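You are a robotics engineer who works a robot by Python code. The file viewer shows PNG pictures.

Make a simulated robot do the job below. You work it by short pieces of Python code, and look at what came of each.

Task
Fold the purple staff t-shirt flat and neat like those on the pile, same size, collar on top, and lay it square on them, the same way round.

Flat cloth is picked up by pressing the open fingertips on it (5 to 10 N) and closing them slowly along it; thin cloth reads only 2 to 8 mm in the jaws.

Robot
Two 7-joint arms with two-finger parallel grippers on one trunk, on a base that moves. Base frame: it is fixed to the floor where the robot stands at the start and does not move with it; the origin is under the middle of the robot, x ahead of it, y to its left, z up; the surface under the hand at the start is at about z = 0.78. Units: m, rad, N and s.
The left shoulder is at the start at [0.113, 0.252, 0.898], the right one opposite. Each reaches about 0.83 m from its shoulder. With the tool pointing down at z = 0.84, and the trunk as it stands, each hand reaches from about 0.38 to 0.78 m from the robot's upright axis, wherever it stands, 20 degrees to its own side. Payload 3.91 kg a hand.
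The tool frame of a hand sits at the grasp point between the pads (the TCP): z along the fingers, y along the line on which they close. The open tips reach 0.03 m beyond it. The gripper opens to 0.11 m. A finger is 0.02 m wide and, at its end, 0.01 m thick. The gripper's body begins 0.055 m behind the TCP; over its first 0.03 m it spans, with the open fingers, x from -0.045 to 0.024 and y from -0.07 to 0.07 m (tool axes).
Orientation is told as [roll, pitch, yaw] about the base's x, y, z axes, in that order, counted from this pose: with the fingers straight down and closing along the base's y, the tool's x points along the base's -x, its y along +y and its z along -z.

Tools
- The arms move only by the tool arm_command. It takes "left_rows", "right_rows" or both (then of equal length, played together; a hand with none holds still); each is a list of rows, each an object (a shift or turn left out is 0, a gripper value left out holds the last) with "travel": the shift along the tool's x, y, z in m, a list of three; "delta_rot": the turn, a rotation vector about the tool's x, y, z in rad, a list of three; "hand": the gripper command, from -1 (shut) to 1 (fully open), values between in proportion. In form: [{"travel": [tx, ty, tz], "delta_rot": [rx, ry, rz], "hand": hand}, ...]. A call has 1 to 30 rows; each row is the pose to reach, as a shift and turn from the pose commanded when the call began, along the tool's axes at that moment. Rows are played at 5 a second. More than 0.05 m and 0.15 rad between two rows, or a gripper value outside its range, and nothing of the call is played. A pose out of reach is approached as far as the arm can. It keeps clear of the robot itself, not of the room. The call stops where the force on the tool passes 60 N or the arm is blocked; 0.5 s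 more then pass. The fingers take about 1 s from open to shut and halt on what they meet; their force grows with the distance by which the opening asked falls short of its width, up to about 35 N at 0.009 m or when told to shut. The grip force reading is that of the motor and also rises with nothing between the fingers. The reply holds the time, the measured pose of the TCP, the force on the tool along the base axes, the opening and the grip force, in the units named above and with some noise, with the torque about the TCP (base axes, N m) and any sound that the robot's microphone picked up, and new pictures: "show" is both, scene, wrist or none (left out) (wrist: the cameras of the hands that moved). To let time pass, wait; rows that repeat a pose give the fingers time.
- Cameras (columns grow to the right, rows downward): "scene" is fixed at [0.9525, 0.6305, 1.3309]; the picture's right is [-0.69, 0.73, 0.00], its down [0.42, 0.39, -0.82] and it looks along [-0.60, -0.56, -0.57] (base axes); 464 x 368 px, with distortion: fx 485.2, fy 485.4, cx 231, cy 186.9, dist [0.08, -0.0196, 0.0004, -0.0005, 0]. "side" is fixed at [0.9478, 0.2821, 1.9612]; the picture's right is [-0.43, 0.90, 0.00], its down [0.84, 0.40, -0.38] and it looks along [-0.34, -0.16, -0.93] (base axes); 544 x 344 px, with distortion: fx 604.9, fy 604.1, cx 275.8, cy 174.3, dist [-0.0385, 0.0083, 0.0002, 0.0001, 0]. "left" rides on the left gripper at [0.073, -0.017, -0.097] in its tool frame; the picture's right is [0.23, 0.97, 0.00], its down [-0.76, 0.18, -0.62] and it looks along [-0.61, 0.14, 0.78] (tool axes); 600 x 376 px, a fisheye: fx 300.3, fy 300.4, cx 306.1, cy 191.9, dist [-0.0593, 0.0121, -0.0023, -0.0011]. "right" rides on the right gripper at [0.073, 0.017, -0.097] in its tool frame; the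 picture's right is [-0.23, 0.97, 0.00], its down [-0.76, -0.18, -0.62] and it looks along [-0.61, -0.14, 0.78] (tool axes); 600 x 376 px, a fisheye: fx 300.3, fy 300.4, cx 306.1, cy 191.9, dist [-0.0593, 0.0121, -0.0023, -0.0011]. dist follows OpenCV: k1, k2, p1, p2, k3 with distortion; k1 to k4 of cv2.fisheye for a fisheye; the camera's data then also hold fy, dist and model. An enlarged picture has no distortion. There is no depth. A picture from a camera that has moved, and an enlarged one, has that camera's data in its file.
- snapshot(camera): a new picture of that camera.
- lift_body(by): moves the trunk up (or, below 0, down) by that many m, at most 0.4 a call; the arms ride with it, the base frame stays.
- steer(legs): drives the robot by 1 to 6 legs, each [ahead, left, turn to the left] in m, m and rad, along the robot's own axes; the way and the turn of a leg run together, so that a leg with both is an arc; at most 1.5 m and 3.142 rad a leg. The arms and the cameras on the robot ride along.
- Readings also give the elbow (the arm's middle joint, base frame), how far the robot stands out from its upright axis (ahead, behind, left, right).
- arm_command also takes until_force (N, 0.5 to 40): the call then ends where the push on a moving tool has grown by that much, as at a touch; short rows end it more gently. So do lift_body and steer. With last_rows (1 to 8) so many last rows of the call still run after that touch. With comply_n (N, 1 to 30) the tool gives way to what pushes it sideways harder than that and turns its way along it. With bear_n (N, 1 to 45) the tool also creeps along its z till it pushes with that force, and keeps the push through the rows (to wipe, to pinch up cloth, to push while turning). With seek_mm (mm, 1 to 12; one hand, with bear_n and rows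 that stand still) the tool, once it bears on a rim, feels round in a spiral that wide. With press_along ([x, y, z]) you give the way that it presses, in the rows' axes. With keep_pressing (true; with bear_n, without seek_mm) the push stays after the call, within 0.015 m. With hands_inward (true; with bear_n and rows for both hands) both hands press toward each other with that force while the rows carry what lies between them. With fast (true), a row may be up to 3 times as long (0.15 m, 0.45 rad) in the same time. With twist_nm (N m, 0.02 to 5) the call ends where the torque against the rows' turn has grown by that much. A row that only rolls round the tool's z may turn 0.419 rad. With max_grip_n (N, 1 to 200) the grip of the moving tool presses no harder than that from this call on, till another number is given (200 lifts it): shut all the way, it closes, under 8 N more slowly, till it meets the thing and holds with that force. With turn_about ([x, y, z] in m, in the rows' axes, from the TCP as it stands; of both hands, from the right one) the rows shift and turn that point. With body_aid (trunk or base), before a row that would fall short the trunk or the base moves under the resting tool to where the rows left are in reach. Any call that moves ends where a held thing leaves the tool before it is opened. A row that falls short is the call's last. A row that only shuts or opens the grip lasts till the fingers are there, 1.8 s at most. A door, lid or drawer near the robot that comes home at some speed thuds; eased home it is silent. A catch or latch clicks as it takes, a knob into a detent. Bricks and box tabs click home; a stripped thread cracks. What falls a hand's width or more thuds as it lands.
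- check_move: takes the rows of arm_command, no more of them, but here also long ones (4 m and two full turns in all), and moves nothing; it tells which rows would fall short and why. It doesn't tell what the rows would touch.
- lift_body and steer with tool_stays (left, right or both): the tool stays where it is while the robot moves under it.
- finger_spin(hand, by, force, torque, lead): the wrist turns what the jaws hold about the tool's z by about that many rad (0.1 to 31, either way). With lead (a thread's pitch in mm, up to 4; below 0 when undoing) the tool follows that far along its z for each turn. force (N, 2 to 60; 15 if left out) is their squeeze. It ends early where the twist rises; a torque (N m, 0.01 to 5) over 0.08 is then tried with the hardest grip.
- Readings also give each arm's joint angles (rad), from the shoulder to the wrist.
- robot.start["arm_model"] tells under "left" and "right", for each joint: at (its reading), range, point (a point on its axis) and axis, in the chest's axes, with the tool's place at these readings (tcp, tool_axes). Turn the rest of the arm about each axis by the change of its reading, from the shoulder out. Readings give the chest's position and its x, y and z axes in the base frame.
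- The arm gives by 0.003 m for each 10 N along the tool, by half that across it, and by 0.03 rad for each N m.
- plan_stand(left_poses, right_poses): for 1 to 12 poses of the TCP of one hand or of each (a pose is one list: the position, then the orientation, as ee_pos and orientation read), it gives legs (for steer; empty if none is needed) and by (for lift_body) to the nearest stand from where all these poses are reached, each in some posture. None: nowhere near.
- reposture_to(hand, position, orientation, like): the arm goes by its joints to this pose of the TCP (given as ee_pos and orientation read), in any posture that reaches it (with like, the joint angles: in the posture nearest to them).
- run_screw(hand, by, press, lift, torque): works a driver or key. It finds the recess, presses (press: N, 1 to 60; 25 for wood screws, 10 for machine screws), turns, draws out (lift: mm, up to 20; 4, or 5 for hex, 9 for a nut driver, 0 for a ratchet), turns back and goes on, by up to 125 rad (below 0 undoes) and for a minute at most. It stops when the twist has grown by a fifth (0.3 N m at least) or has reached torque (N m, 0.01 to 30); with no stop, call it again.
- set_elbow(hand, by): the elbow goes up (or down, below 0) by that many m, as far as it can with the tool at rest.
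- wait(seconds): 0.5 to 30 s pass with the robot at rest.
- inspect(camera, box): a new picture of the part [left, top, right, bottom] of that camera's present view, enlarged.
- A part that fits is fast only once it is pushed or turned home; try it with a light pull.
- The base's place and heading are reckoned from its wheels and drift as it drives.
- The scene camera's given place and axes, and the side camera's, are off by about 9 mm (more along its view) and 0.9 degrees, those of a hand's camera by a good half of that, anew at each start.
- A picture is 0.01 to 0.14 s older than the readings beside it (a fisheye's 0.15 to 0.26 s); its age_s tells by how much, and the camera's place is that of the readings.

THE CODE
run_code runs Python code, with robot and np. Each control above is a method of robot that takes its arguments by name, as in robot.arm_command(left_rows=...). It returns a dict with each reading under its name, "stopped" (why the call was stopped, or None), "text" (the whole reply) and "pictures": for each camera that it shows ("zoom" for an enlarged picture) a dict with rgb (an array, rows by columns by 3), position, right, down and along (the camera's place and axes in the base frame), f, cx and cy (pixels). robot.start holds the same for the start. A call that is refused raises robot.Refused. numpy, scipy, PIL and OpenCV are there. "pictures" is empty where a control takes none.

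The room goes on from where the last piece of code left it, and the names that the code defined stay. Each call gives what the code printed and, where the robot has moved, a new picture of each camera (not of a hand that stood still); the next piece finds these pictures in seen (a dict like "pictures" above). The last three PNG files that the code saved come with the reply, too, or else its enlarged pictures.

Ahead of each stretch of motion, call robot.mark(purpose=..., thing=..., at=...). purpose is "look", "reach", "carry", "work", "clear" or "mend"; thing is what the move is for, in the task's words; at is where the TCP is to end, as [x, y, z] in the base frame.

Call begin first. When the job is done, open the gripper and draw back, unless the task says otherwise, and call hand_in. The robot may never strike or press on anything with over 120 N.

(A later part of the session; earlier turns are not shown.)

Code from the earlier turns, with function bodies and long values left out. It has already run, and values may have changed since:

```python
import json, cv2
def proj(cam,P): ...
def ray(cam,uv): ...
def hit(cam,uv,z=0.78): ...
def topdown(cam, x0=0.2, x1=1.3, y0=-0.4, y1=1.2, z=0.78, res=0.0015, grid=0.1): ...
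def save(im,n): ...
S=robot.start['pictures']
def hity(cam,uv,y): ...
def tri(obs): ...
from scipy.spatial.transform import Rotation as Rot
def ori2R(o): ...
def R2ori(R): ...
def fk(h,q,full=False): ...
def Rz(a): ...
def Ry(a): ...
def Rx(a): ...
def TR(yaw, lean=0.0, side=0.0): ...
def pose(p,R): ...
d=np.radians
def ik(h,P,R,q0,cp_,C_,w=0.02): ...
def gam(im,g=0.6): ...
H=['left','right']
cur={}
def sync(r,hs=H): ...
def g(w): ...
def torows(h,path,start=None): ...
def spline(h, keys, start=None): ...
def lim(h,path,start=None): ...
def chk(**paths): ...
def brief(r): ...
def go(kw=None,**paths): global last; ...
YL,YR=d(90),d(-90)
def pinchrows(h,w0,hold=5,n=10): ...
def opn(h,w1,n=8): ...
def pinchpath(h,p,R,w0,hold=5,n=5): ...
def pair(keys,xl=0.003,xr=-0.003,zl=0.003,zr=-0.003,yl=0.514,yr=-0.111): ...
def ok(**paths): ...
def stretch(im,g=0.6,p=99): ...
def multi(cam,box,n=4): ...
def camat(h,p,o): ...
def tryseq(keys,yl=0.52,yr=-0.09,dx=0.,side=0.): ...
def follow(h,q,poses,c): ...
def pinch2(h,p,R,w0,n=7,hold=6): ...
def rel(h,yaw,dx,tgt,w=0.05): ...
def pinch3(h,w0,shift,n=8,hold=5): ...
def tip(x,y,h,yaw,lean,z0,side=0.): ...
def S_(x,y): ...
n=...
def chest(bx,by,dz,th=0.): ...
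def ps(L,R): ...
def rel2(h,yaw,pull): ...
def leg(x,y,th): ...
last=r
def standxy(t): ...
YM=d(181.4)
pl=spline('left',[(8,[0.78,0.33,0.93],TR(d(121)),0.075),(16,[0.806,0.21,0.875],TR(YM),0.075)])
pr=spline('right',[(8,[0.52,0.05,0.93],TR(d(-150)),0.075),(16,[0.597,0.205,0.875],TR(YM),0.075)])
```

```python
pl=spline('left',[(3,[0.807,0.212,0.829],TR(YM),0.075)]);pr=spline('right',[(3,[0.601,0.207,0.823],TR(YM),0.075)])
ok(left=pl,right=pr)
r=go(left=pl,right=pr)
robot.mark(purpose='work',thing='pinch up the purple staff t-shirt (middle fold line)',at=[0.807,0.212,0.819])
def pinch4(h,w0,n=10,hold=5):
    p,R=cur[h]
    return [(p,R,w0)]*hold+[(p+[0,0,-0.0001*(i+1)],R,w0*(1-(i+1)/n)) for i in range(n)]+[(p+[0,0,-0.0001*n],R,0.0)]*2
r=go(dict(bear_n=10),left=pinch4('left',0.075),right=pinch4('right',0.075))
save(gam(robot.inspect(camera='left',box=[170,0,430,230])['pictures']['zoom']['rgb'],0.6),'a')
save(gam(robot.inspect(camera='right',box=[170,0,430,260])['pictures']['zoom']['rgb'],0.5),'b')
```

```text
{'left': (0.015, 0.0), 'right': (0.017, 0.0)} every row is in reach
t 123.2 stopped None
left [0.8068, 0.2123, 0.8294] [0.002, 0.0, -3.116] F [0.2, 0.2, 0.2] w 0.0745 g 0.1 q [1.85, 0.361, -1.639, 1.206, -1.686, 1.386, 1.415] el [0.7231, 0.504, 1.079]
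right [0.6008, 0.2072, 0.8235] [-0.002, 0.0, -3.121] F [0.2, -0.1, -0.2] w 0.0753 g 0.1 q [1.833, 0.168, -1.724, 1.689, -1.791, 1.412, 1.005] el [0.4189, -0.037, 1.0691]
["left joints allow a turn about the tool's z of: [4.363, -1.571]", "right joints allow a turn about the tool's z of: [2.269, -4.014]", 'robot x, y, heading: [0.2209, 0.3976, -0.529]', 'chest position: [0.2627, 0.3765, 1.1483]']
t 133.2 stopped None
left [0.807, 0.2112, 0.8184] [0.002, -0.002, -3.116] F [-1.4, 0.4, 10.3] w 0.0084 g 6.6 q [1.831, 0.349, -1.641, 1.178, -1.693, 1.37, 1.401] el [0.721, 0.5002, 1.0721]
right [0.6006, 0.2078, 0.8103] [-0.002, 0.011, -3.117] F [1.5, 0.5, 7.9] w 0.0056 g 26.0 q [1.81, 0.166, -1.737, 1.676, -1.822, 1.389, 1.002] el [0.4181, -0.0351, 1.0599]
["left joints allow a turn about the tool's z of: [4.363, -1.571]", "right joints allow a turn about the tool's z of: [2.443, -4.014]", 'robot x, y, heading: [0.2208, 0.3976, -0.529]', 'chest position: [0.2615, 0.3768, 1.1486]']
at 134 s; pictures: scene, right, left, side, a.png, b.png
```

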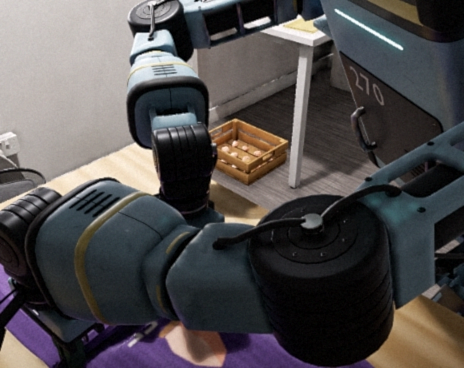

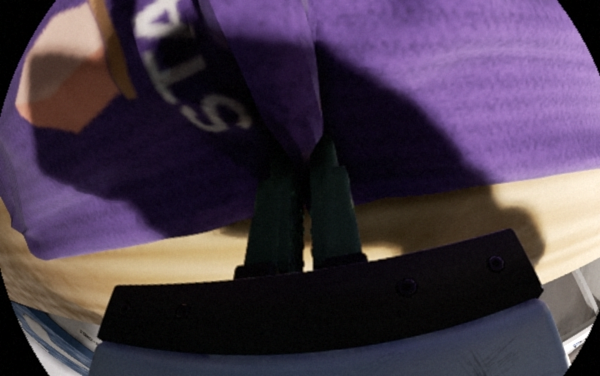

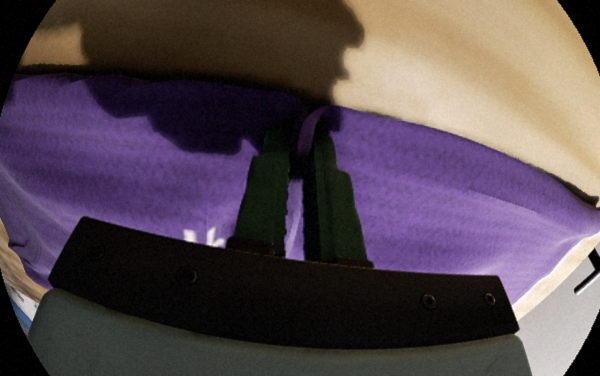

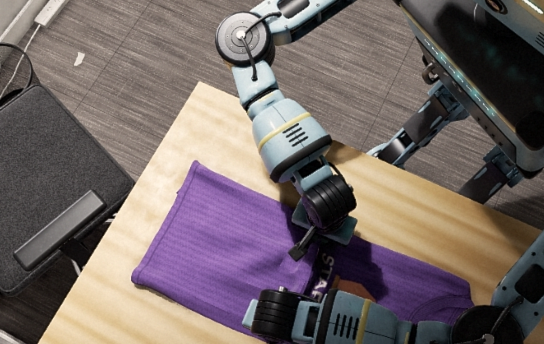

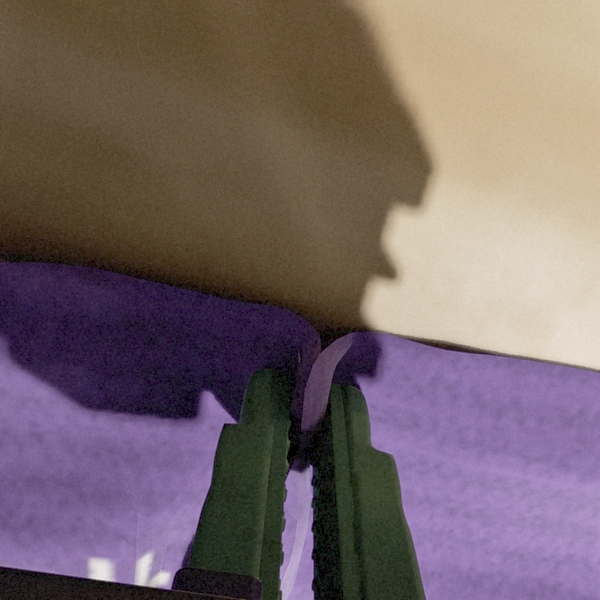

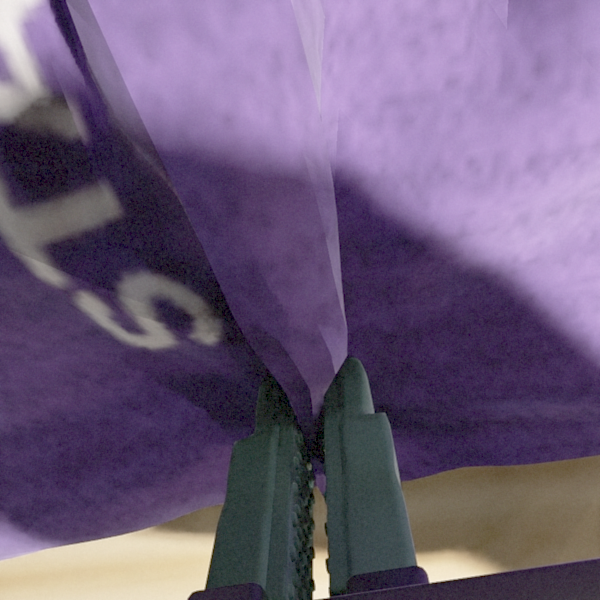

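```python
pl=spline('left',[(2,[0.807,0.212,0.828],TR(YM),0),(8,[0.809,0.212,0.925],TR(YM),0)]);pr=spline('right',[(2,[0.601,0.207,0.820],TR(YM),0),(8,[0.599,0.207,0.917],TR(YM),0)])
ok(left=pl,right=pr)
robot.mark(purpose='work',thing='fold the purple staff t-shirt in half by lifting its middle',at=[0.809,0.212,1.25])
r=go(left=pl,right=pr)
save(gam(robot.inspect(camera='left',box=[120,0,480,230])['pictures']['zoom']['rgb'],0.55),'a')
save(gam(robot.inspect(camera='right',box=[120,0,480,260])['pictures']['zoom']['rgb'],0.5),'b')
```

```text
{'left': (0.023, 0.002), 'right': (0.023, 0.006)} every row is in reach
t 136.4 stopped None
left [0.8082, 0.2124, 0.9197] [-0.002, 0.0, -3.122] F [-0.2, 0.2, -0.4] w 0.0078 g 4.5 q [1.979, 0.391, -1.571, 1.274, -1.613, 1.536, 1.431] el [0.7299, 0.5109, 1.1219]
right [0.5997, 0.2058, 0.9124] [0.002, -0.01, -3.119] F [0.5, 0.2, -0.3] w 0.0056 g 26.2 q [1.957, 0.185, -1.599, 1.756, -1.644, 1.552, 1.023] el [0.422, -0.0449, 1.1131]
["left joints allow a turn about the tool's z of: [4.363, -1.571]", "right joints allow a turn about the tool's z of: [1.92, -4.014]", 'robot x, y, heading: [0.2208, 0.3977, -0.529]', 'chest position: [0.2627, 0.3761, 1.1482]']
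at 137 s; pictures: scene, right, left, side, a.png, b.png
```

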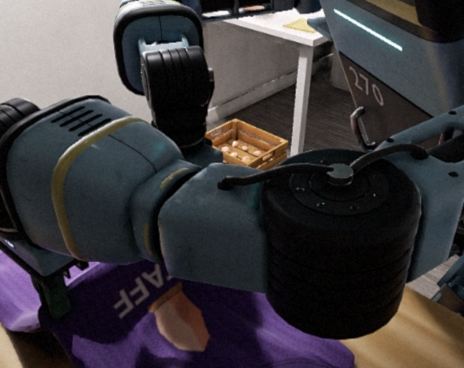

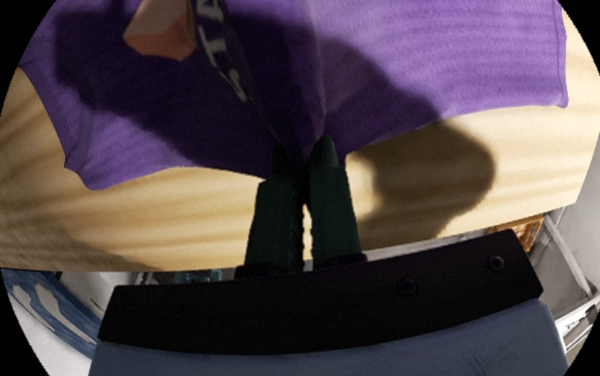

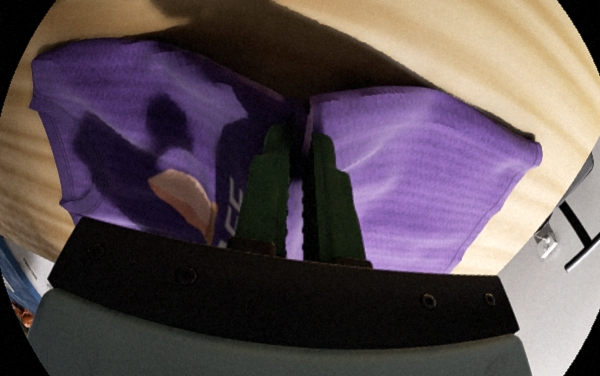

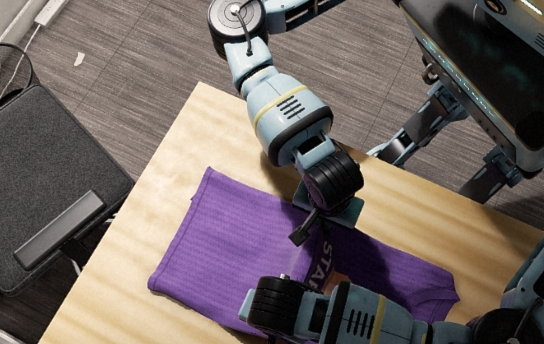

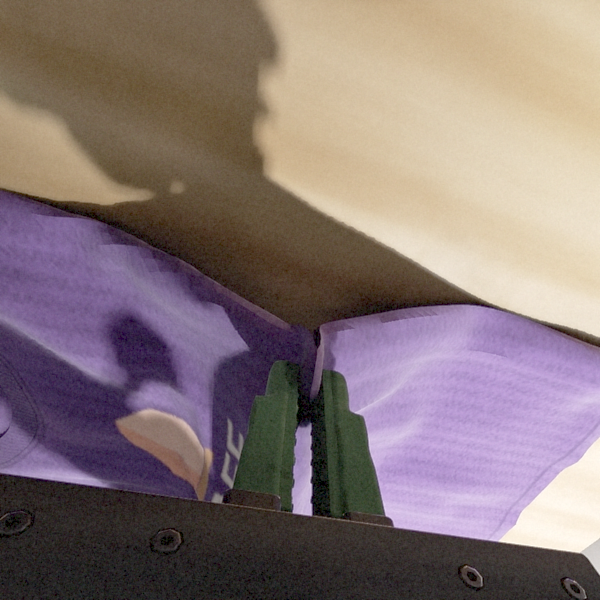

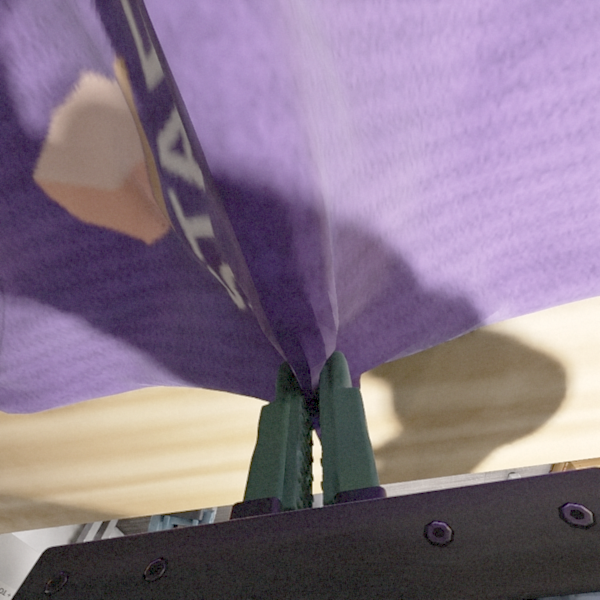

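```python
def chestpose():
    cpos=np.array(last['chest position']);ax=np.array(last['chest axes']);th=np.arctan2(-ax[1][0],ax[1][1])
    b=cpos[:2]-Rz(th)[:2,:2]@np.array([0.0443,0.002]);return b[0],b[1],th
print(chestpose(),last['robot x, y, heading'])
def tohere(p,R,stand):
    bx,by,b=last['robot x, y, heading'];Q=Rz(b-stand[2])
    return Q@(np.array(p)-[stand[0],stand[1],0])+[bx,by,0],Q@R
def laykeys(y,le,sd,ztop=0.884):
    ks=[(0.615,0.375,-10,0),(0.63,0.33,-10,0),(0.78,0.17,(le-10)/2,sd/2),(0.926,0.02,le,sd),(0.945,0.03,le-8,sd),(0.965,0.05,le-15,sd)]
    return [tip(x,y,hh,YR,l,ztop,s) for x,hh,l,s in ks]
for stand in [(0.35,0.64,d(24)),(0.35,0.64,d(28)),(0.35,0.66,d(24)),(0.35,0.62,d(28))]:
  for le,sd in [(-10,0),(-15,0),(-20,0),(-20,8),(-28,8)]:
    L=[(np.array([0.809,0.212,1.15]),TR(YM))]+[tohere(p,R,stand) for p,R in laykeys(1.171,le,sd)]
    R_=[(np.array([0.599,0.207,1.15]),TR(YM))]+[tohere(p,R,stand) for p,R in laykeys(0.961,le,sd)]
    t=robot.check_move(left_rows=torows('left',L),right_rows=torows('right',R_))['text']
    print(stand[:2],round(np.degrees(stand[2])),le,sd,' | '.join(l[:125] for l in t.split('\n')))
```

```text
(np.float64(0.2234059715056545), np.float64(0.39665405859399944), np.float64(-0.5270595199638239)) [0.2208, 0.3977, -0.529]
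(0.35, 0.64) 24 -10 0 right hand would fall short: row 2, 3, 4, 5, 6, 7 (row 2: the arm would meet the robot's body; short by 0.087 m and 0.262 rad
(0.35, 0.64) 24 -15 0 right hand would fall short: row 2, 3, 4, 5, 6, 7 (row 2: the arm would meet the robot's body; short by 0.087 m and 0.262 rad
(0.35, 0.64) 24 -20 0 right hand would fall short: row 2, 3, 4, 5, 6, 7 (row 2: the arm would meet the robot's body; short by 0.087 m and 0.262 rad
(0.35, 0.64) 24 -20 8 right hand would fall short: row 2, 3, 4, 5 (row 2: the arm would meet the robot's body; short by 0.087 m and 0.262 rad; the 
(0.35, 0.64) 24 -28 8 right hand would fall short: row 2, 3, 4, 5 (row 2: the arm would meet the robot's body; short by 0.087 m and 0.262 rad; the 
(0.35, 0.64) 28 -10 0 left hand would fall short: row 5, 6, 7 (row 5: the arm is stretched; short by 0.028 m and 0.0 rad; the last pose is in reach | right hand would fall short: row 2, 3, 4 (row 2: the arm would meet the robot's body; short by 0.058 m and 0.175 rad; another
(0.35, 0.64) 28 -15 0 left hand would fall short: row 5 (row 5: the arm is stretched; short by 0.004 m and 0.0 rad; another posture of the arm reac | right hand would fall short: row 2, 3, 4 (row 2: the arm would meet the robot's body; short by 0.058 m and 0.175 rad; another
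(0.35, 0.64) 28 -20 0 right hand would fall short: row 2, 3, 4 (row 2: the arm would meet the robot's body; short by 0.058 m and 0.175 rad; another
(0.35, 0.64) 28 -20 8 right hand would fall short: row 2, 3, 4 (row 2: the arm would meet the robot's body; short by 0.058 m and 0.175 rad; another
(0.35, 0.64) 28 -28 8 right hand would fall short: row 2, 3, 4 (row 2: the arm would meet the robot's body; short by 0.058 m and 0.175 rad; another
(0.35, 0.66) 24 -10 0 right hand would fall short: row 2, 3, 4 (row 2: the arm would meet the robot's body; short by 0.053 m and 0.175 rad; the las
(0.35, 0.66) 24 -15 0 right hand would fall short: row 2, 3, 4 (row 2: the arm would meet the robot's body; short by 0.053 m and 0.175 rad; the las
(0.35, 0.66) 24 -20 0 right hand would fall short: row 2, 3, 4, 5 (row 2: the arm would meet the robot's body; short by 0.053 m and 0.175 rad; the 
(0.35, 0.66) 24 -20 8 right hand would fall short: row 2, 3, 4 (row 2: the arm would meet the robot's body; short by 0.053 m and 0.175 rad; another
(0.35, 0.66) 24 -28 8 right hand would fall short: row 2, 3, 4 (row 2: the arm would meet the robot's body; short by 0.053 m and 0.175 rad; another
(0.35, 0.62) 28 -10 0 left hand would fall short: row 5, 6, 7 (row 5: the arm is stretched; short by 0.041 m and 0.0 rad; the last pose is in reach | right hand would fall short: row 2, 3, 4, 5, 6, 7 (row 2: the arm would meet the robot's body; short by 0.079 m and 0.244 rad
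(0.35, 0.62) 28 -15 0 left hand would fall short: row 5, 6 (row 5: the arm is stretched; short by 0.017 m and 0.0 rad; another posture of the arm r | right hand would fall short: row 2, 3, 4, 5 (row 2: the arm would meet the robot's body; short by 0.079 m and 0.244 rad; the 
(0.35, 0.62) 28 -20 0 right hand would fall short: row 2, 3, 4, 5 (row 2: the arm would meet the robot's body; short by 0.079 m and 0.244 rad; the 
(0.35, 0.62) 28 -20 8 right hand would fall short: row 2, 3, 4 (row 2: the arm would meet the robot's body; short by 0.079 m and 0.244 rad; another
(0.35, 0.62) 28 -28 8 right hand would fall short: row 2, 3, 4 (row 2: the arm would meet the robot's body; short by 0.079 m and 0.244 rad; another
at 137 s; pictures: scene, side
```

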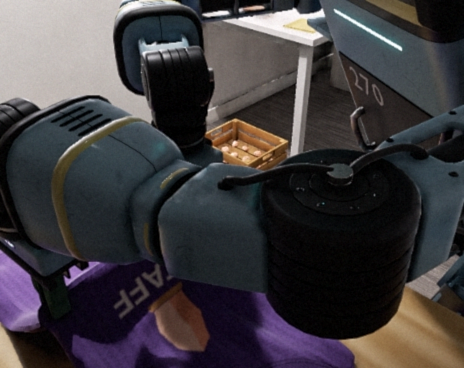

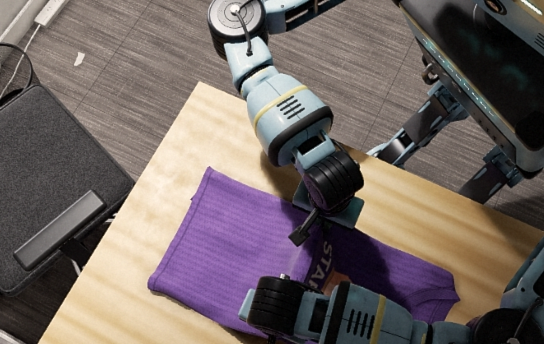

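```python
def test(stand,ks,pre=True):
    out={}
    for h,y,p0 in [('left',1.171,[0.809,0.212,1.15]),('right',0.961,[0.599,0.207,1.15])]:
        out[h+'_rows']=torows(h,([(np.array(p0),TR(YM))] if pre else [])+[tohere(*tip(x,y,hh,YR,l,0.884,s if h=='right' else s*0.5),stand) for x,hh,l,s in ks])
    t=robot.check_move(**out)['text']
    return ' | '.join(l[:5]+l[27:105] if not l.startswith('every') else 'OK' for l in t.split('\n'))
A=[(0.61,0.375,-10,0),(0.625,0.33,-10,0),(0.72,0.23,-12,0),(0.80,0.15,-15,0)]
for st in [(0.28,0.63,34),(0.28,0.63,38),(0.28,0.63,42),(0.31,0.63,38),(0.25,0.63,34),(0.25,0.63,40),(0.33,0.63,42)]:
    print('A',st,test((st[0],st[1],d(st[2])),A))
for st in [(0.35,0.65,22),(0.35,0.65,25),(0.35,0.65,28),(0.36,0.64,25),(0.36,0.66,25)]:
  for le,sd in [(-8,0),(-8,8),(-15,0),(-15,8)]:
    B=[(0.80,0.15,-15,0),(0.86,0.085,(le-15)/2,sd/2),(0.926,0.02,le,sd),(0.945,0.03,le-8,sd),(0.965,0.05,le-15,sd)]
    print('B',st,le,sd,test((st[0],st[1],d(st[2])),B))
```

```text
A (0.28, 0.63, 34) right: row 2 (row 2: the arm would meet the robot's body; short by 0.007 m and 0.01
A (0.28, 0.63, 38) left  row 5 (row 5: the arm is stretched; short by 0.007 m and 0.0 rad; no clear po
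A (0.28, 0.63, 42) left  row 5 (row 5: the arm is stretched; short by 0.049 m and 0.017 rad; no clear 
A (0.31, 0.63, 38) OK
A (0.25, 0.63, 34) left  row 5 (row 5: the arm is stretched; short by 0.025 m and 0.017 rad; no clear 
A (0.25, 0.63, 40) left  row 5 (row 5: the arm is stretched; short by 0.094 m and 0.035 rad; no clear 
A (0.33, 0.63, 42) OK
B (0.35, 0.65, 22) -8 0 right: row 4, 5, 6 (row 4: the arm would meet the robot's body; short by 0.059 m an
B (0.35, 0.65, 22) -8 8 OK
B (0.35, 0.65, 22) -15 0 right: row 4, 5, 6 (row 4: the arm would meet the robot's body; short by 0.035 m an
B (0.35, 0.65, 22) -15 8 OK
B (0.35, 0.65, 25) -8 0 left  row 4 (row 4: the arm is stretched; short by 0.01 m and 0.0 rad; another post | right: row 4 (row 4: the arm would meet the robot's body; short by 0.006 m and 0.0 
B (0.35, 0.65, 25) -8 8 left  row 4 (row 4: the arm is stretched; short by 0.003 m and 0.0 rad; another pos
B (0.35, 0.65, 25) -15 0 OK
B (0.35, 0.65, 25) -15 8 OK
B (0.35, 0.65, 28) -8 0 left  row 4, 5, 6 (row 4: the arm is stretched; short by 0.027 m and 0.017 rad; the
B (0.35, 0.65, 28) -8 8 left  row 4, 5 (row 4: the arm is stretched; short by 0.02 m and 0.017 rad; another
B (0.35, 0.65, 28) -15 0 OK
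B (0.35, 0.65, 28) -15 8 OK
B (0.36, 0.64, 25) -8 0 left  row 4 (row 4: the arm is stretched; short by 0.004 m and 0.0 rad; another pos | right: row 4, 5 (row 4: the arm would meet the robot's body; short by 0.016 m and 0
B (0.36, 0.64, 25) -8 8 OK
B (0.36, 0.64, 25) -15 0 OK
B (0.36, 0.64, 25) -15 8 OK
B (0.36, 0.66, 25) -8 0 OK
B (0.36, 0.66, 25) -8 8 OK
B (0.36, 0.66, 25) -15 0 OK
B (0.36, 0.66, 25) -15 8 OK
at 137 s; pictures: scene, side
```

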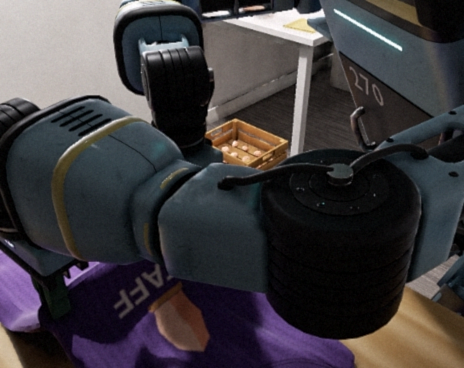

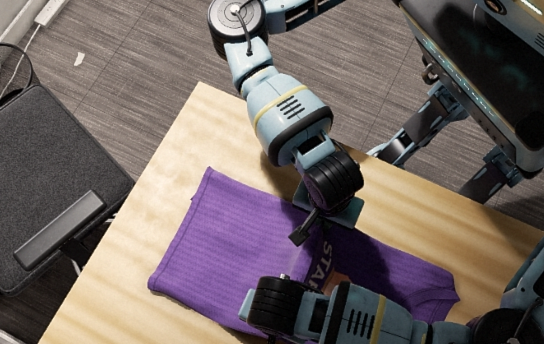

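```python
SA=(0.31,0.63,d(38))
ZO={'left':0.004,'right':-0.004}
pp={}
for h,y,x0,y0 in [('left',1.171,0.809,0.212),('right',0.961,0.599,0.207)]:
    e=tohere(*tip(0.61,y,0.375+ZO[h],YR,-10,0.884),SA)
    pp[h]=spline(h,[(7,[x0,y0,1.045+ZO[h]],TR(YM),0),(13,[x0,y0,1.165+ZO[h]],TR(YM),0),(23,e[0],e[1],0)])
print([round(float(np.linalg.norm(a[0]-b[0])),4) for a,b in zip(pp['left'],pp['right'])])
ok(**pp)
robot.mark(purpose='work',thing='fold the purple staff t-shirt in half by lifting its middle',at=[float(v) for v in pp['left'][-1][0]])
r=go(**pp)
```

```text
[0.2102, 0.2102, 0.2102, 0.2102, 0.2102, 0.2102, 0.2102, 0.2102, 0.2102, 0.2102, 0.2102, 0.2102, 0.2102, 0.21, 0.2096, 0.2089, 0.2081, 0.2074, 0.207, 0.2069, 0.2073, 0.2084, 0.2102]
{'left': (0.022, 0.039), 'right': (0.022, 0.039)} every row is in reach
t 141.9 stopped None
left [0.8306, 0.3232, 1.2574] [0.178, 0.0, -2.764] F [-0.1, -0.4, -0.6] w 0.0078 g 4.1 q [2.618, 0.585, -1.588, 1.192, -1.211, 1.848, 1.59] el [0.697, 0.599, 1.2999]
right [0.6411, 0.2463, 1.2493] [0.173, -0.007, -2.763] F [0.1, 0.3, -0.8] w 0.0056 g 26.2 q [2.677, -0.133, -1.47, 1.093, -1.155, 1.925, 0.384] el [0.413, 0.0832, 1.336]
["left joints allow a turn about the tool's z of: [4.538, -1.396]", "right joints allow a turn about the tool's z of: [2.094, -3.316]", 'robot x, y, heading: [0.2209, 0.3977, -0.529]', 'chest position: [0.2627, 0.3764, 1.1476]']
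at 142 s; pictures: scene, right, left, side
```

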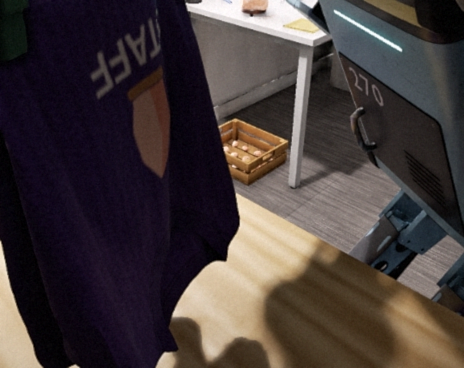

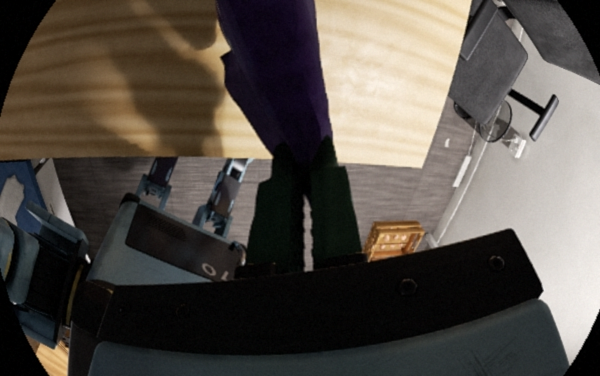

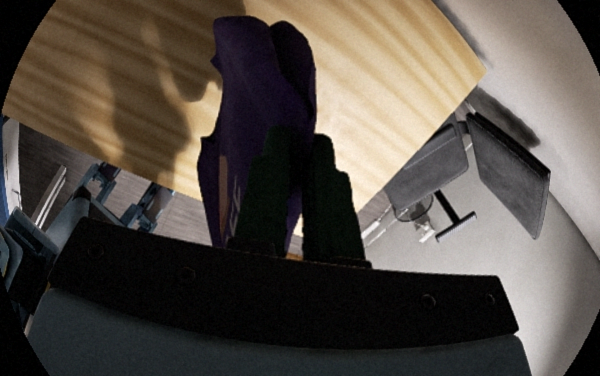

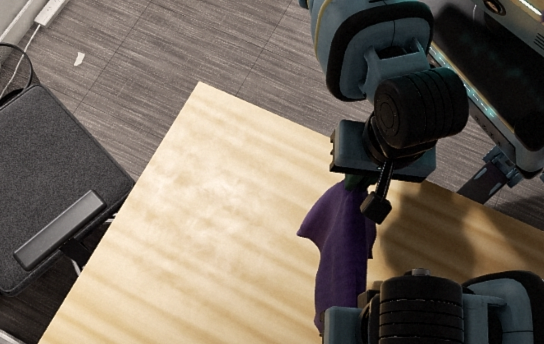

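```python
save(cv2.resize(gam(multi('scene',[0,0,330,368],3)['rgb'],0.45),None,fx=2,fy=2),'a')
save(gam(multi('left',[150,0,390,250],3)['rgb'],0.42),'b')
save(cv2.resize(gam(multi('side',[260,160,420,344],2)['rgb'],0.5),None,fx=2,fy=2),'c')
print(tri([(seen['scene'],[226,260]),(seen['left'],[201,138])]),tri([(seen['scene'],[176,350]),(seen['left'],[211,61])]))
```

```text
(array([0.6387352 , 0.32677314, 0.91922907]), [0.002143369787471322, 0.002143369787471167]) (array([0.75872612, 0.3704908 , 0.90390964]), [0.0017438609896386558, 0.001743860989638743])
at 144 s; pictures: a.png, b.png, c.png
```

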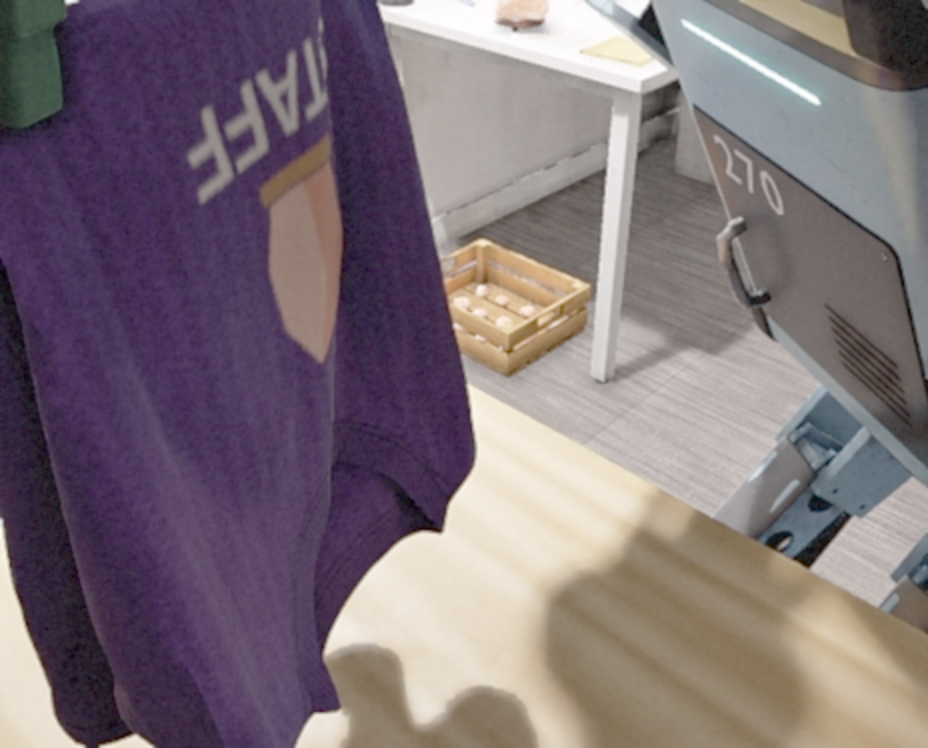

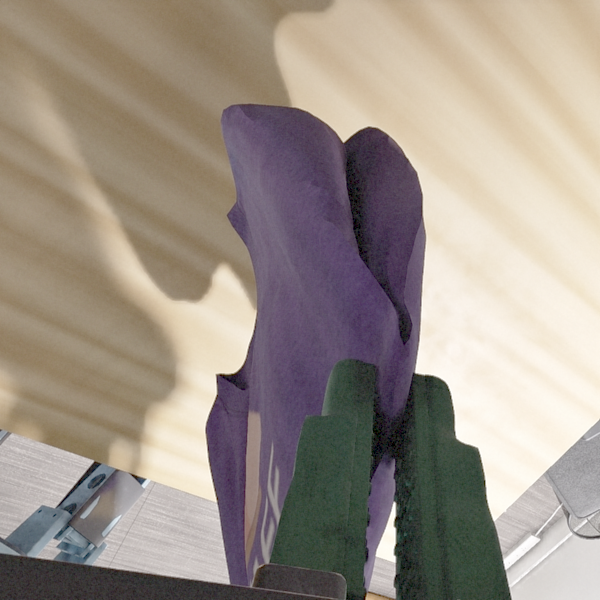

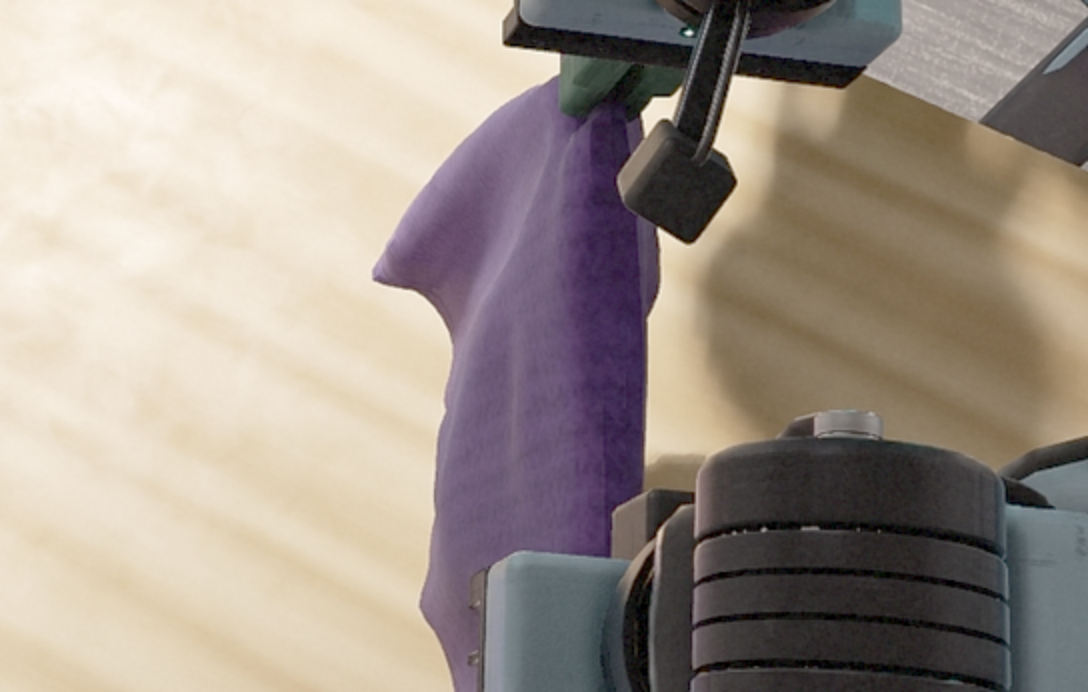

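```python
robot.mark(purpose='carry',thing='folded purple staff t-shirt to the pile',at=[0.605,1.171,1.26])
l=leg(*SA);print(l)
r=robot.steer(legs=[l]);last=r;sync(r);brief(r)
```

```text
[0.11093217681219665, 0.23975089740255753, 1.1922251157578452]
t 148.1 stopped None
left [0.5959, 1.1723, 1.257] [0.171, 0.004, -1.557] F [0.1, 0.0, -0.4] w 0.0076 g 3.3 q [2.618, 0.581, -1.59, 1.189, -1.215, 1.854, 1.585] el [0.292, 1.144, 1.3]
right [0.601, 0.9679, 1.2493] [0.173, -0.007, -1.555] F [0.2, 0.3, -0.8] w 0.0056 g 26.1 q [2.677, -0.133, -1.471, 1.091, -1.155, 1.925, 0.382] el [0.673, 0.6959, 1.336]
['robot x, y, heading: [0.3103, 0.6276, 0.684]', 'chest position: [0.3451, 0.6597, 1.1476]']
at 148 s; pictures: scene, right, left, side
```

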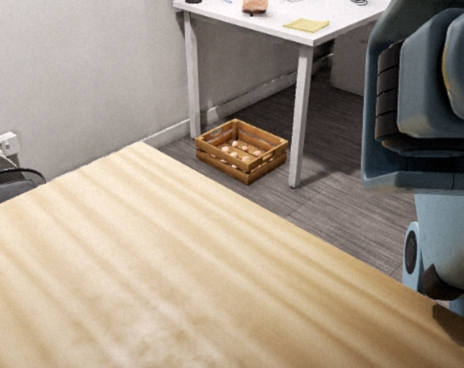

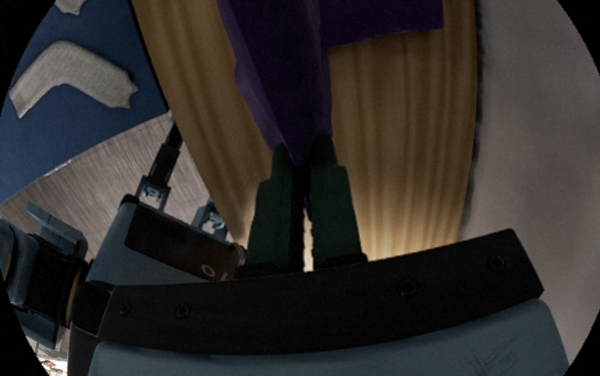

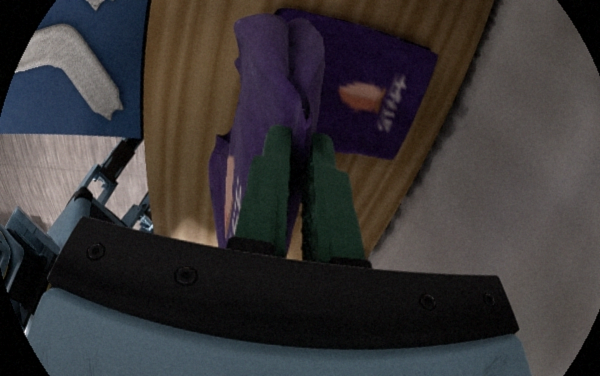

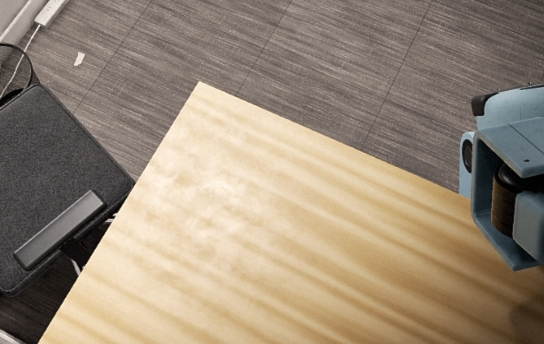

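```python
ZL=multi('left',[260,0,460,180],3);ZR=multi('right',[300,0,470,90],3)
save(stretch(ZL['rgb'],0.5,97),'a')
tl=dict(ZL);tl['rgb']=stretch(ZL['rgb'],0.5,97);tr=dict(ZR);tr['rgb']=stretch(ZR['rgb'],0.5,97)
save(topdown(tl,0.55,1.05,0.85,1.3,z=0.85,res=0.0007,grid=0.05),'b')
save(topdown(tr,0.55,1.05,0.85,1.3,z=0.85,res=0.0007,grid=0.05),'c')
P5=dict(seen)
```

```text
at 151 s; pictures: a.png, b.png, c.png
```

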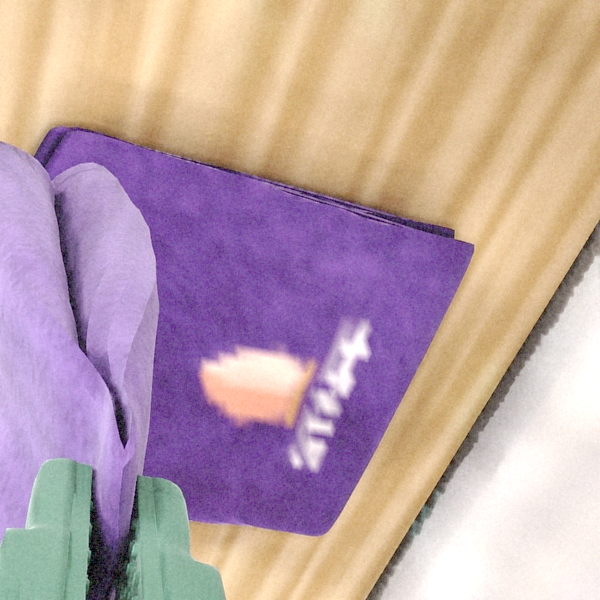

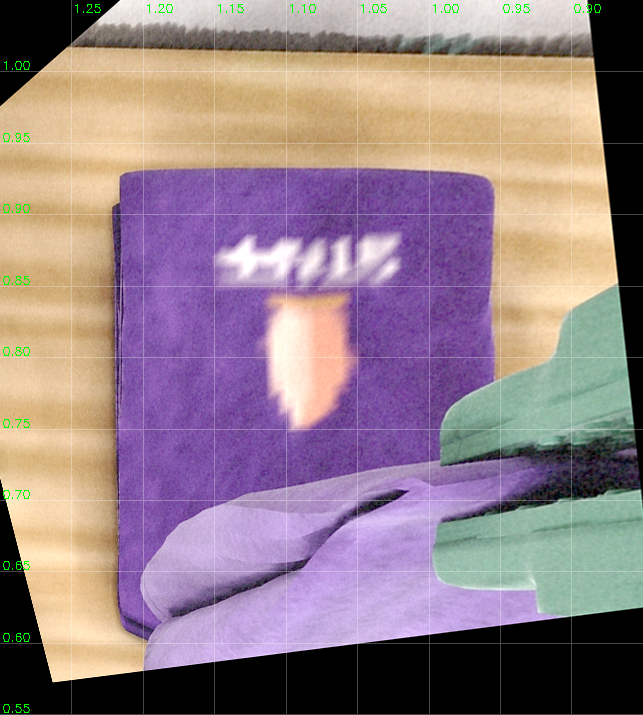

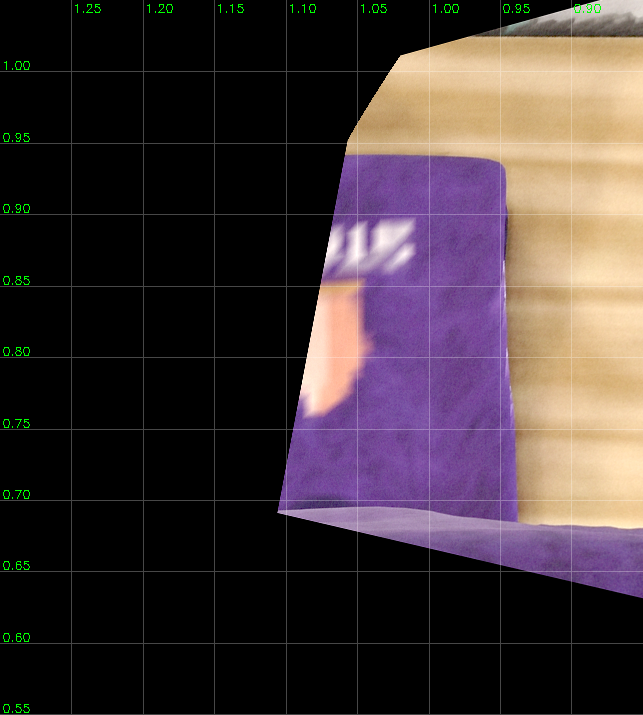

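```python
r=robot.snapshot(camera='left');brief(r);last=r;sync(r)
n=np.array([0.376,-0.927]);p0=np.array([0.6411,0.2463])+0.005*n
for z in [0.935]:
    P=hit(S['side'],[[297,234],[319,255],[315,290],[314,322]],z);print(P.round(3),((P[:,:2]-p0)@n).round(3),((P[:,:2]-p0)@[0.927,0.376]).round(3))
print(hit(P5['left'],[[291,22],[313,27],[324,50],[325,85]],0.935).round(3))
print(hit(P5['left'],[[238,18],[216,137]],0.915).round(3))
ZT=0.837+0.03
def lay(ks,yl=1.185,yr=0.9755):
    return {h:spline(h,[(i,*tip(x,y,hh+ZO[h],YR,l,ZT,s if h=='right' else s*0.5),0) for i,x,hh,l,s in ks]) for h,y in [('left',yl),('right',yr)]}
for x0,l0 in [(0.555,-5),(0.565,0),(0.575,0),(0.575,5),(0.585,0)]:
    pp=lay([(5,x0,0.33,l0,0),(8,x0+0.012,0.29,l0,0),(14,0.67,0.255,-5,0),(24,0.79,0.15,-15,0)])
    try: print(x0,l0);ok(**pp)
    except AssertionError: pass
```

```text
Traceback (most recent call last):
  File "code60", line 2, in <module>
    r=robot.snapshot(camera='left');brief(r);last=r;sync(r)
                                    ~~~~~^^^
  File "code10", line 36, in brief
    print('t',r['time_s'],'stopped',r['stopped'])
              ~^^^^^^^^^^
KeyError: 'time_s'
at 151 s; pictures: none, as the robot has not moved
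```

```python
def toolfromcam(h,c):
    c0=S[h];R_0=ori2R(robot.start[h+'_orientation']);p_0=np.array(robot.start[h+'_ee_pos'])
    M0=np.array([c0['right'],c0['down'],c0['along']]).T;M=np.array([c['right'],c['down'],c['along']]).T
    R=Rot.from_matrix(M@M0.T@R_0).as_matrix();off=np.array([0.073,-0.017 if h=='left' else 0.017,-0.097])
    off=R_0.T@(np.array(c0['position'])-p_0)
    return np.array(c['position'])-R@off,R
for h in H:
    ts=[toolfromcam(h,robot.snapshot(camera=h)['pictures'][h]) for _ in range(3)]
    p=np.mean([t[0] for t in ts],0);R=Rot.from_matrix([t[1] for t in ts]).mean().as_matrix();print(h,p.round(4),R2ori(R).round(3),cur[h][0]);cur[h]=(p,R)
n=np.array([0.376,-0.927]);p0=np.array([0.6411,0.2463])+0.005*n
for z in [0.935]:
    P=hit(S['side'],[[297,234],[319,255],[315,290],[314,322]],z);print(P.round(3),((P[:,:2]-p0)@n).round(3),((P[:,:2]-p0)@[0.927,0.376]).round(3))
print(hit(P5['left'],[[291,22],[313,27],[324,50],[325,85]],0.935).round(3))
print(hit(P5['left'],[[238,18],[216,137]],0.915).round(3))
ZT=0.837+0.03
def lay(ks,yl=1.185,yr=0.9755):
    return {h:spline(h,[(i,*tip(x,y,hh+ZO[h],YR,l,ZT,s if h=='right' else s*0.5),0) for i,x,hh,l,s in ks]) for h,y in [('left',yl),('right',yr)]}
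for x0,l0 in [(0.555,-5),(0.565,0),(0.575,0),(0.575,5),(0.585,0)]:
    pp=lay([(5,x0,0.33,l0,0),(8,x0+0.012,0.29,l0,0),(14,0.67,0.255,-5,0),(24,0.79,0.15,-15,0)])
    try: print(x0,l0);ok(**pp)
    except AssertionError: pass
```

```text
left [0.5968 1.1724 1.257 ] [ 0.171  0.005 -1.558] [0.5959 1.1723 1.257 ]
right [0.5994 0.9677 1.2492] [ 0.174 -0.008 -1.554] [0.601  0.9679 1.2493]
[[0.659 0.185 0.935]
 [0.676 0.235 0.935]
 [0.735 0.254 0.935]
 [0.785 0.275 0.935]] [0.059 0.019 0.023 0.023] [-0.007  0.029  0.09   0.144]
[[0.623 1.202 0.935]
 [0.655 1.201 0.935]
 [0.679 1.171 0.935]
 [0.696 1.117 0.935]]
[[0.551 1.194 0.915]
 [0.545 0.995 0.915]]
0.555 -5
{'left': (0.022, 0.017), 'right': (0.022, 0.018)} every row is in reach
0.565 0
{'left': (0.019, 0.034), 'right': (0.019, 0.035)} every row is in reach
0.575 0
{'left': (0.017, 0.034), 'right': (0.017, 0.035)} every row is in reach
0.575 5
{'left': (0.017, 0.052), 'right': (0.017, 0.052)} every row is in reach
0.585 0
{'left': (0.017, 0.034), 'right': (0.017, 0.035)} every row is in reach
at 151 s; pictures: scene, side
```

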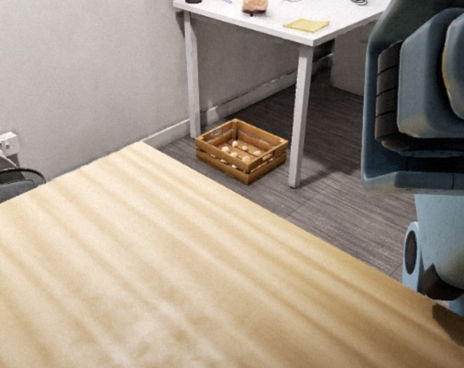

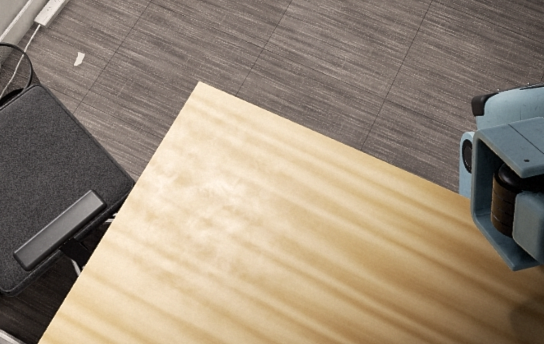

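```python
pp=lay([(5,0.575,0.328,-3,0),(9,0.590,0.286,-3,0),(16,0.685,0.255,-6,0)]);ok(**pp)
robot.mark(purpose='carry',thing='folded purple staff t-shirt onto the pile',at=[0.79,1.185,1.02])
r=go(**pp)
save(stretch(multi('left',[120,0,460,240],2)['rgb'],0.5,97),'a')
save(stretch(multi('right',[130,0,470,220],2)['rgb'],0.5,97),'b')
```

```text
{'left': (0.019, 0.024), 'right': (0.019, 0.025)} every row is in reach
t 154.9 stopped None
left [0.6809, 1.1845, 1.1262] [0.101, 0.0, -1.571] F [-0.3, 0.0, -0.4] w 0.0053 g 35.0 q [2.377, 0.414, -1.646, 1.021, -1.328, 1.686, 1.511] el [0.3659, 1.138, 1.2429]
right [0.6839, 0.9752, 1.1173] [0.108, 0.002, -1.576] F [-0.2, 0.4, -0.7] w 0.0056 g 25.8 q [2.424, 0.047, -1.593, 1.295, -1.297, 1.707, 0.367] el [0.7491, 0.6809, 1.265]
["left joints allow a turn about the tool's z of: [4.538, -1.571]", "right joints allow a turn about the tool's z of: [2.967, -3.316]", 'robot x, y, heading: [0.3103, 0.6277, 0.684]', 'chest position: [0.3452, 0.6595, 1.1476]']
at 156 s; pictures: scene, right, left, side, a.png, b.png
```

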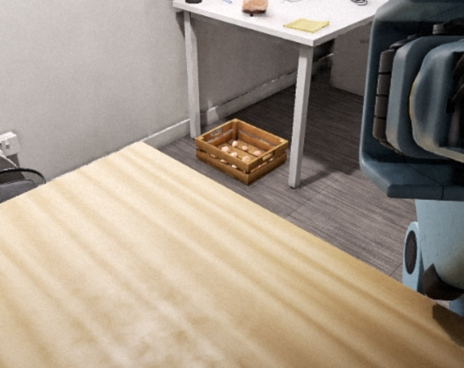

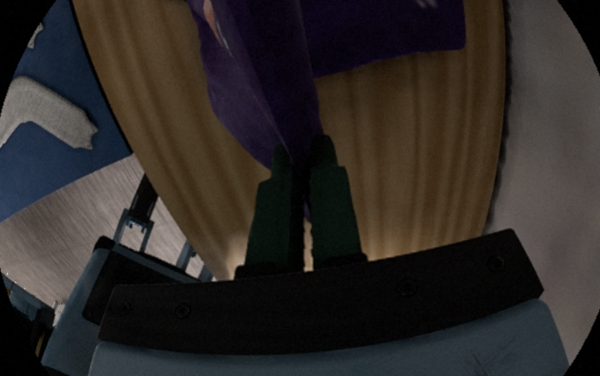

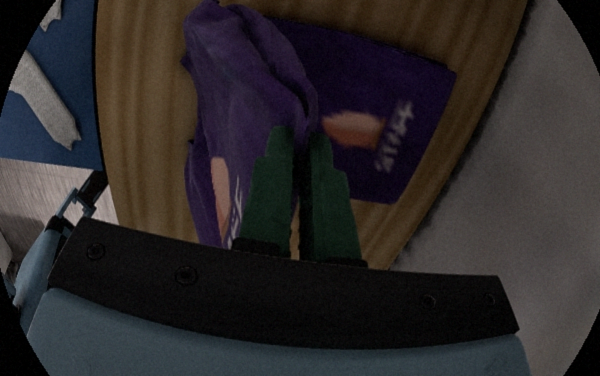

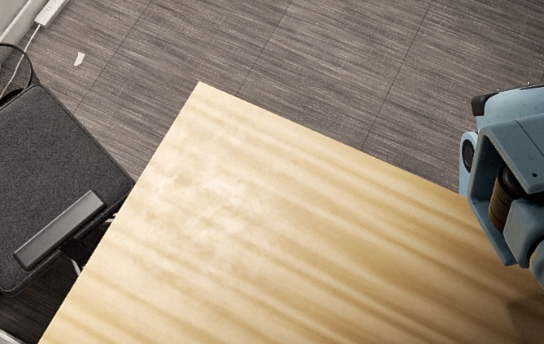

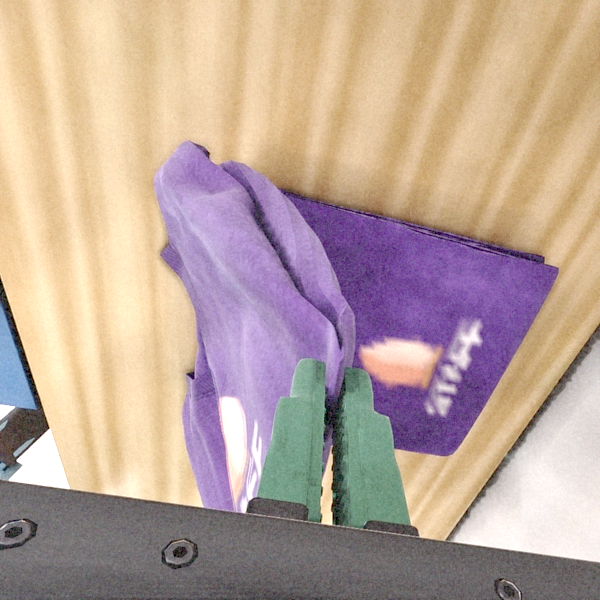

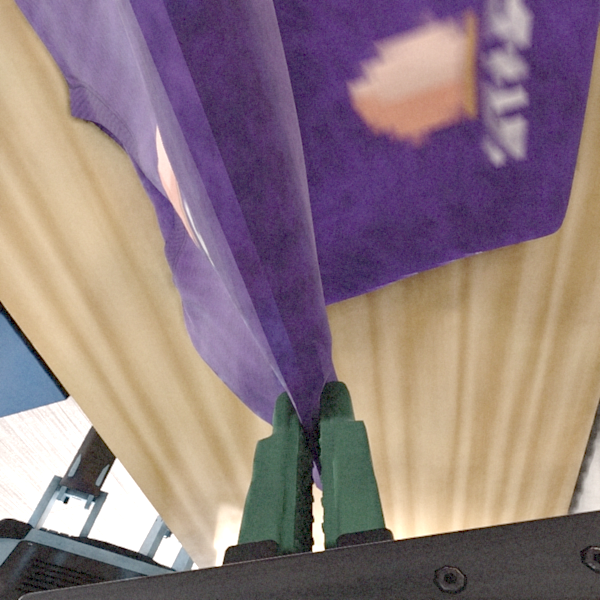

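```python
pp=lay([(4,0.735,0.228,-10,0),(10,0.795,0.15,-15,0)],1.185,0.9745);ok(**pp)
r=go(**pp)
zl=multi('left',[60,0,460,260],2);zr=multi('right',[100,0,500,240],2)
save(stretch(zl['rgb'],0.5,97),'a');save(stretch(zr['rgb'],0.5,97),'b')
tl=dict(zl);tl['rgb']=stretch(zl['rgb'],0.5,97);tr=dict(zr);tr['rgb']=stretch(zr['rgb'],0.5,97)
save(np.hstack([topdown(tl,0.52,1.02,0.88,1.28,z=0.837,res=0.0007,grid=0.05),topdown(tr,0.52,1.02,0.88,1.1,z=0.837,res=0.0007,grid=0.05)]),'c')
```

```text
{'left': (0.018, 0.017), 'right': (0.018, 0.017)} every row is in reach
t 160.4 stopped None
left [0.7859, 1.1841, 1.02] [0.258, 0.002, -1.569] F [-0.1, -0.2, -0.1] w 0.0053 g 35.1 q [2.162, 0.154, -1.642, 0.628, -1.403, 1.388, 1.361] el [0.444, 1.0923, 1.179]
right [0.7889, 0.9745, 1.0118] [0.258, 0.004, -1.573] F [-0.4, 0.3, -0.5] w 0.0056 g 25.6 q [2.29, 0.131, -1.785, 1.279, -1.529, 1.531, 0.237] el [0.7789, 0.668, 1.216]
["left joints allow a turn about the tool's z of: [4.363, -1.571]", "right joints allow a turn about the tool's z of: [2.793, -3.142]", 'robot x, y, heading: [0.3103, 0.6277, 0.684]', 'chest position: [0.3449, 0.6594, 1.1474]']
at 161 s; pictures: scene, right, left, side, a.png, b.png, c.png
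```

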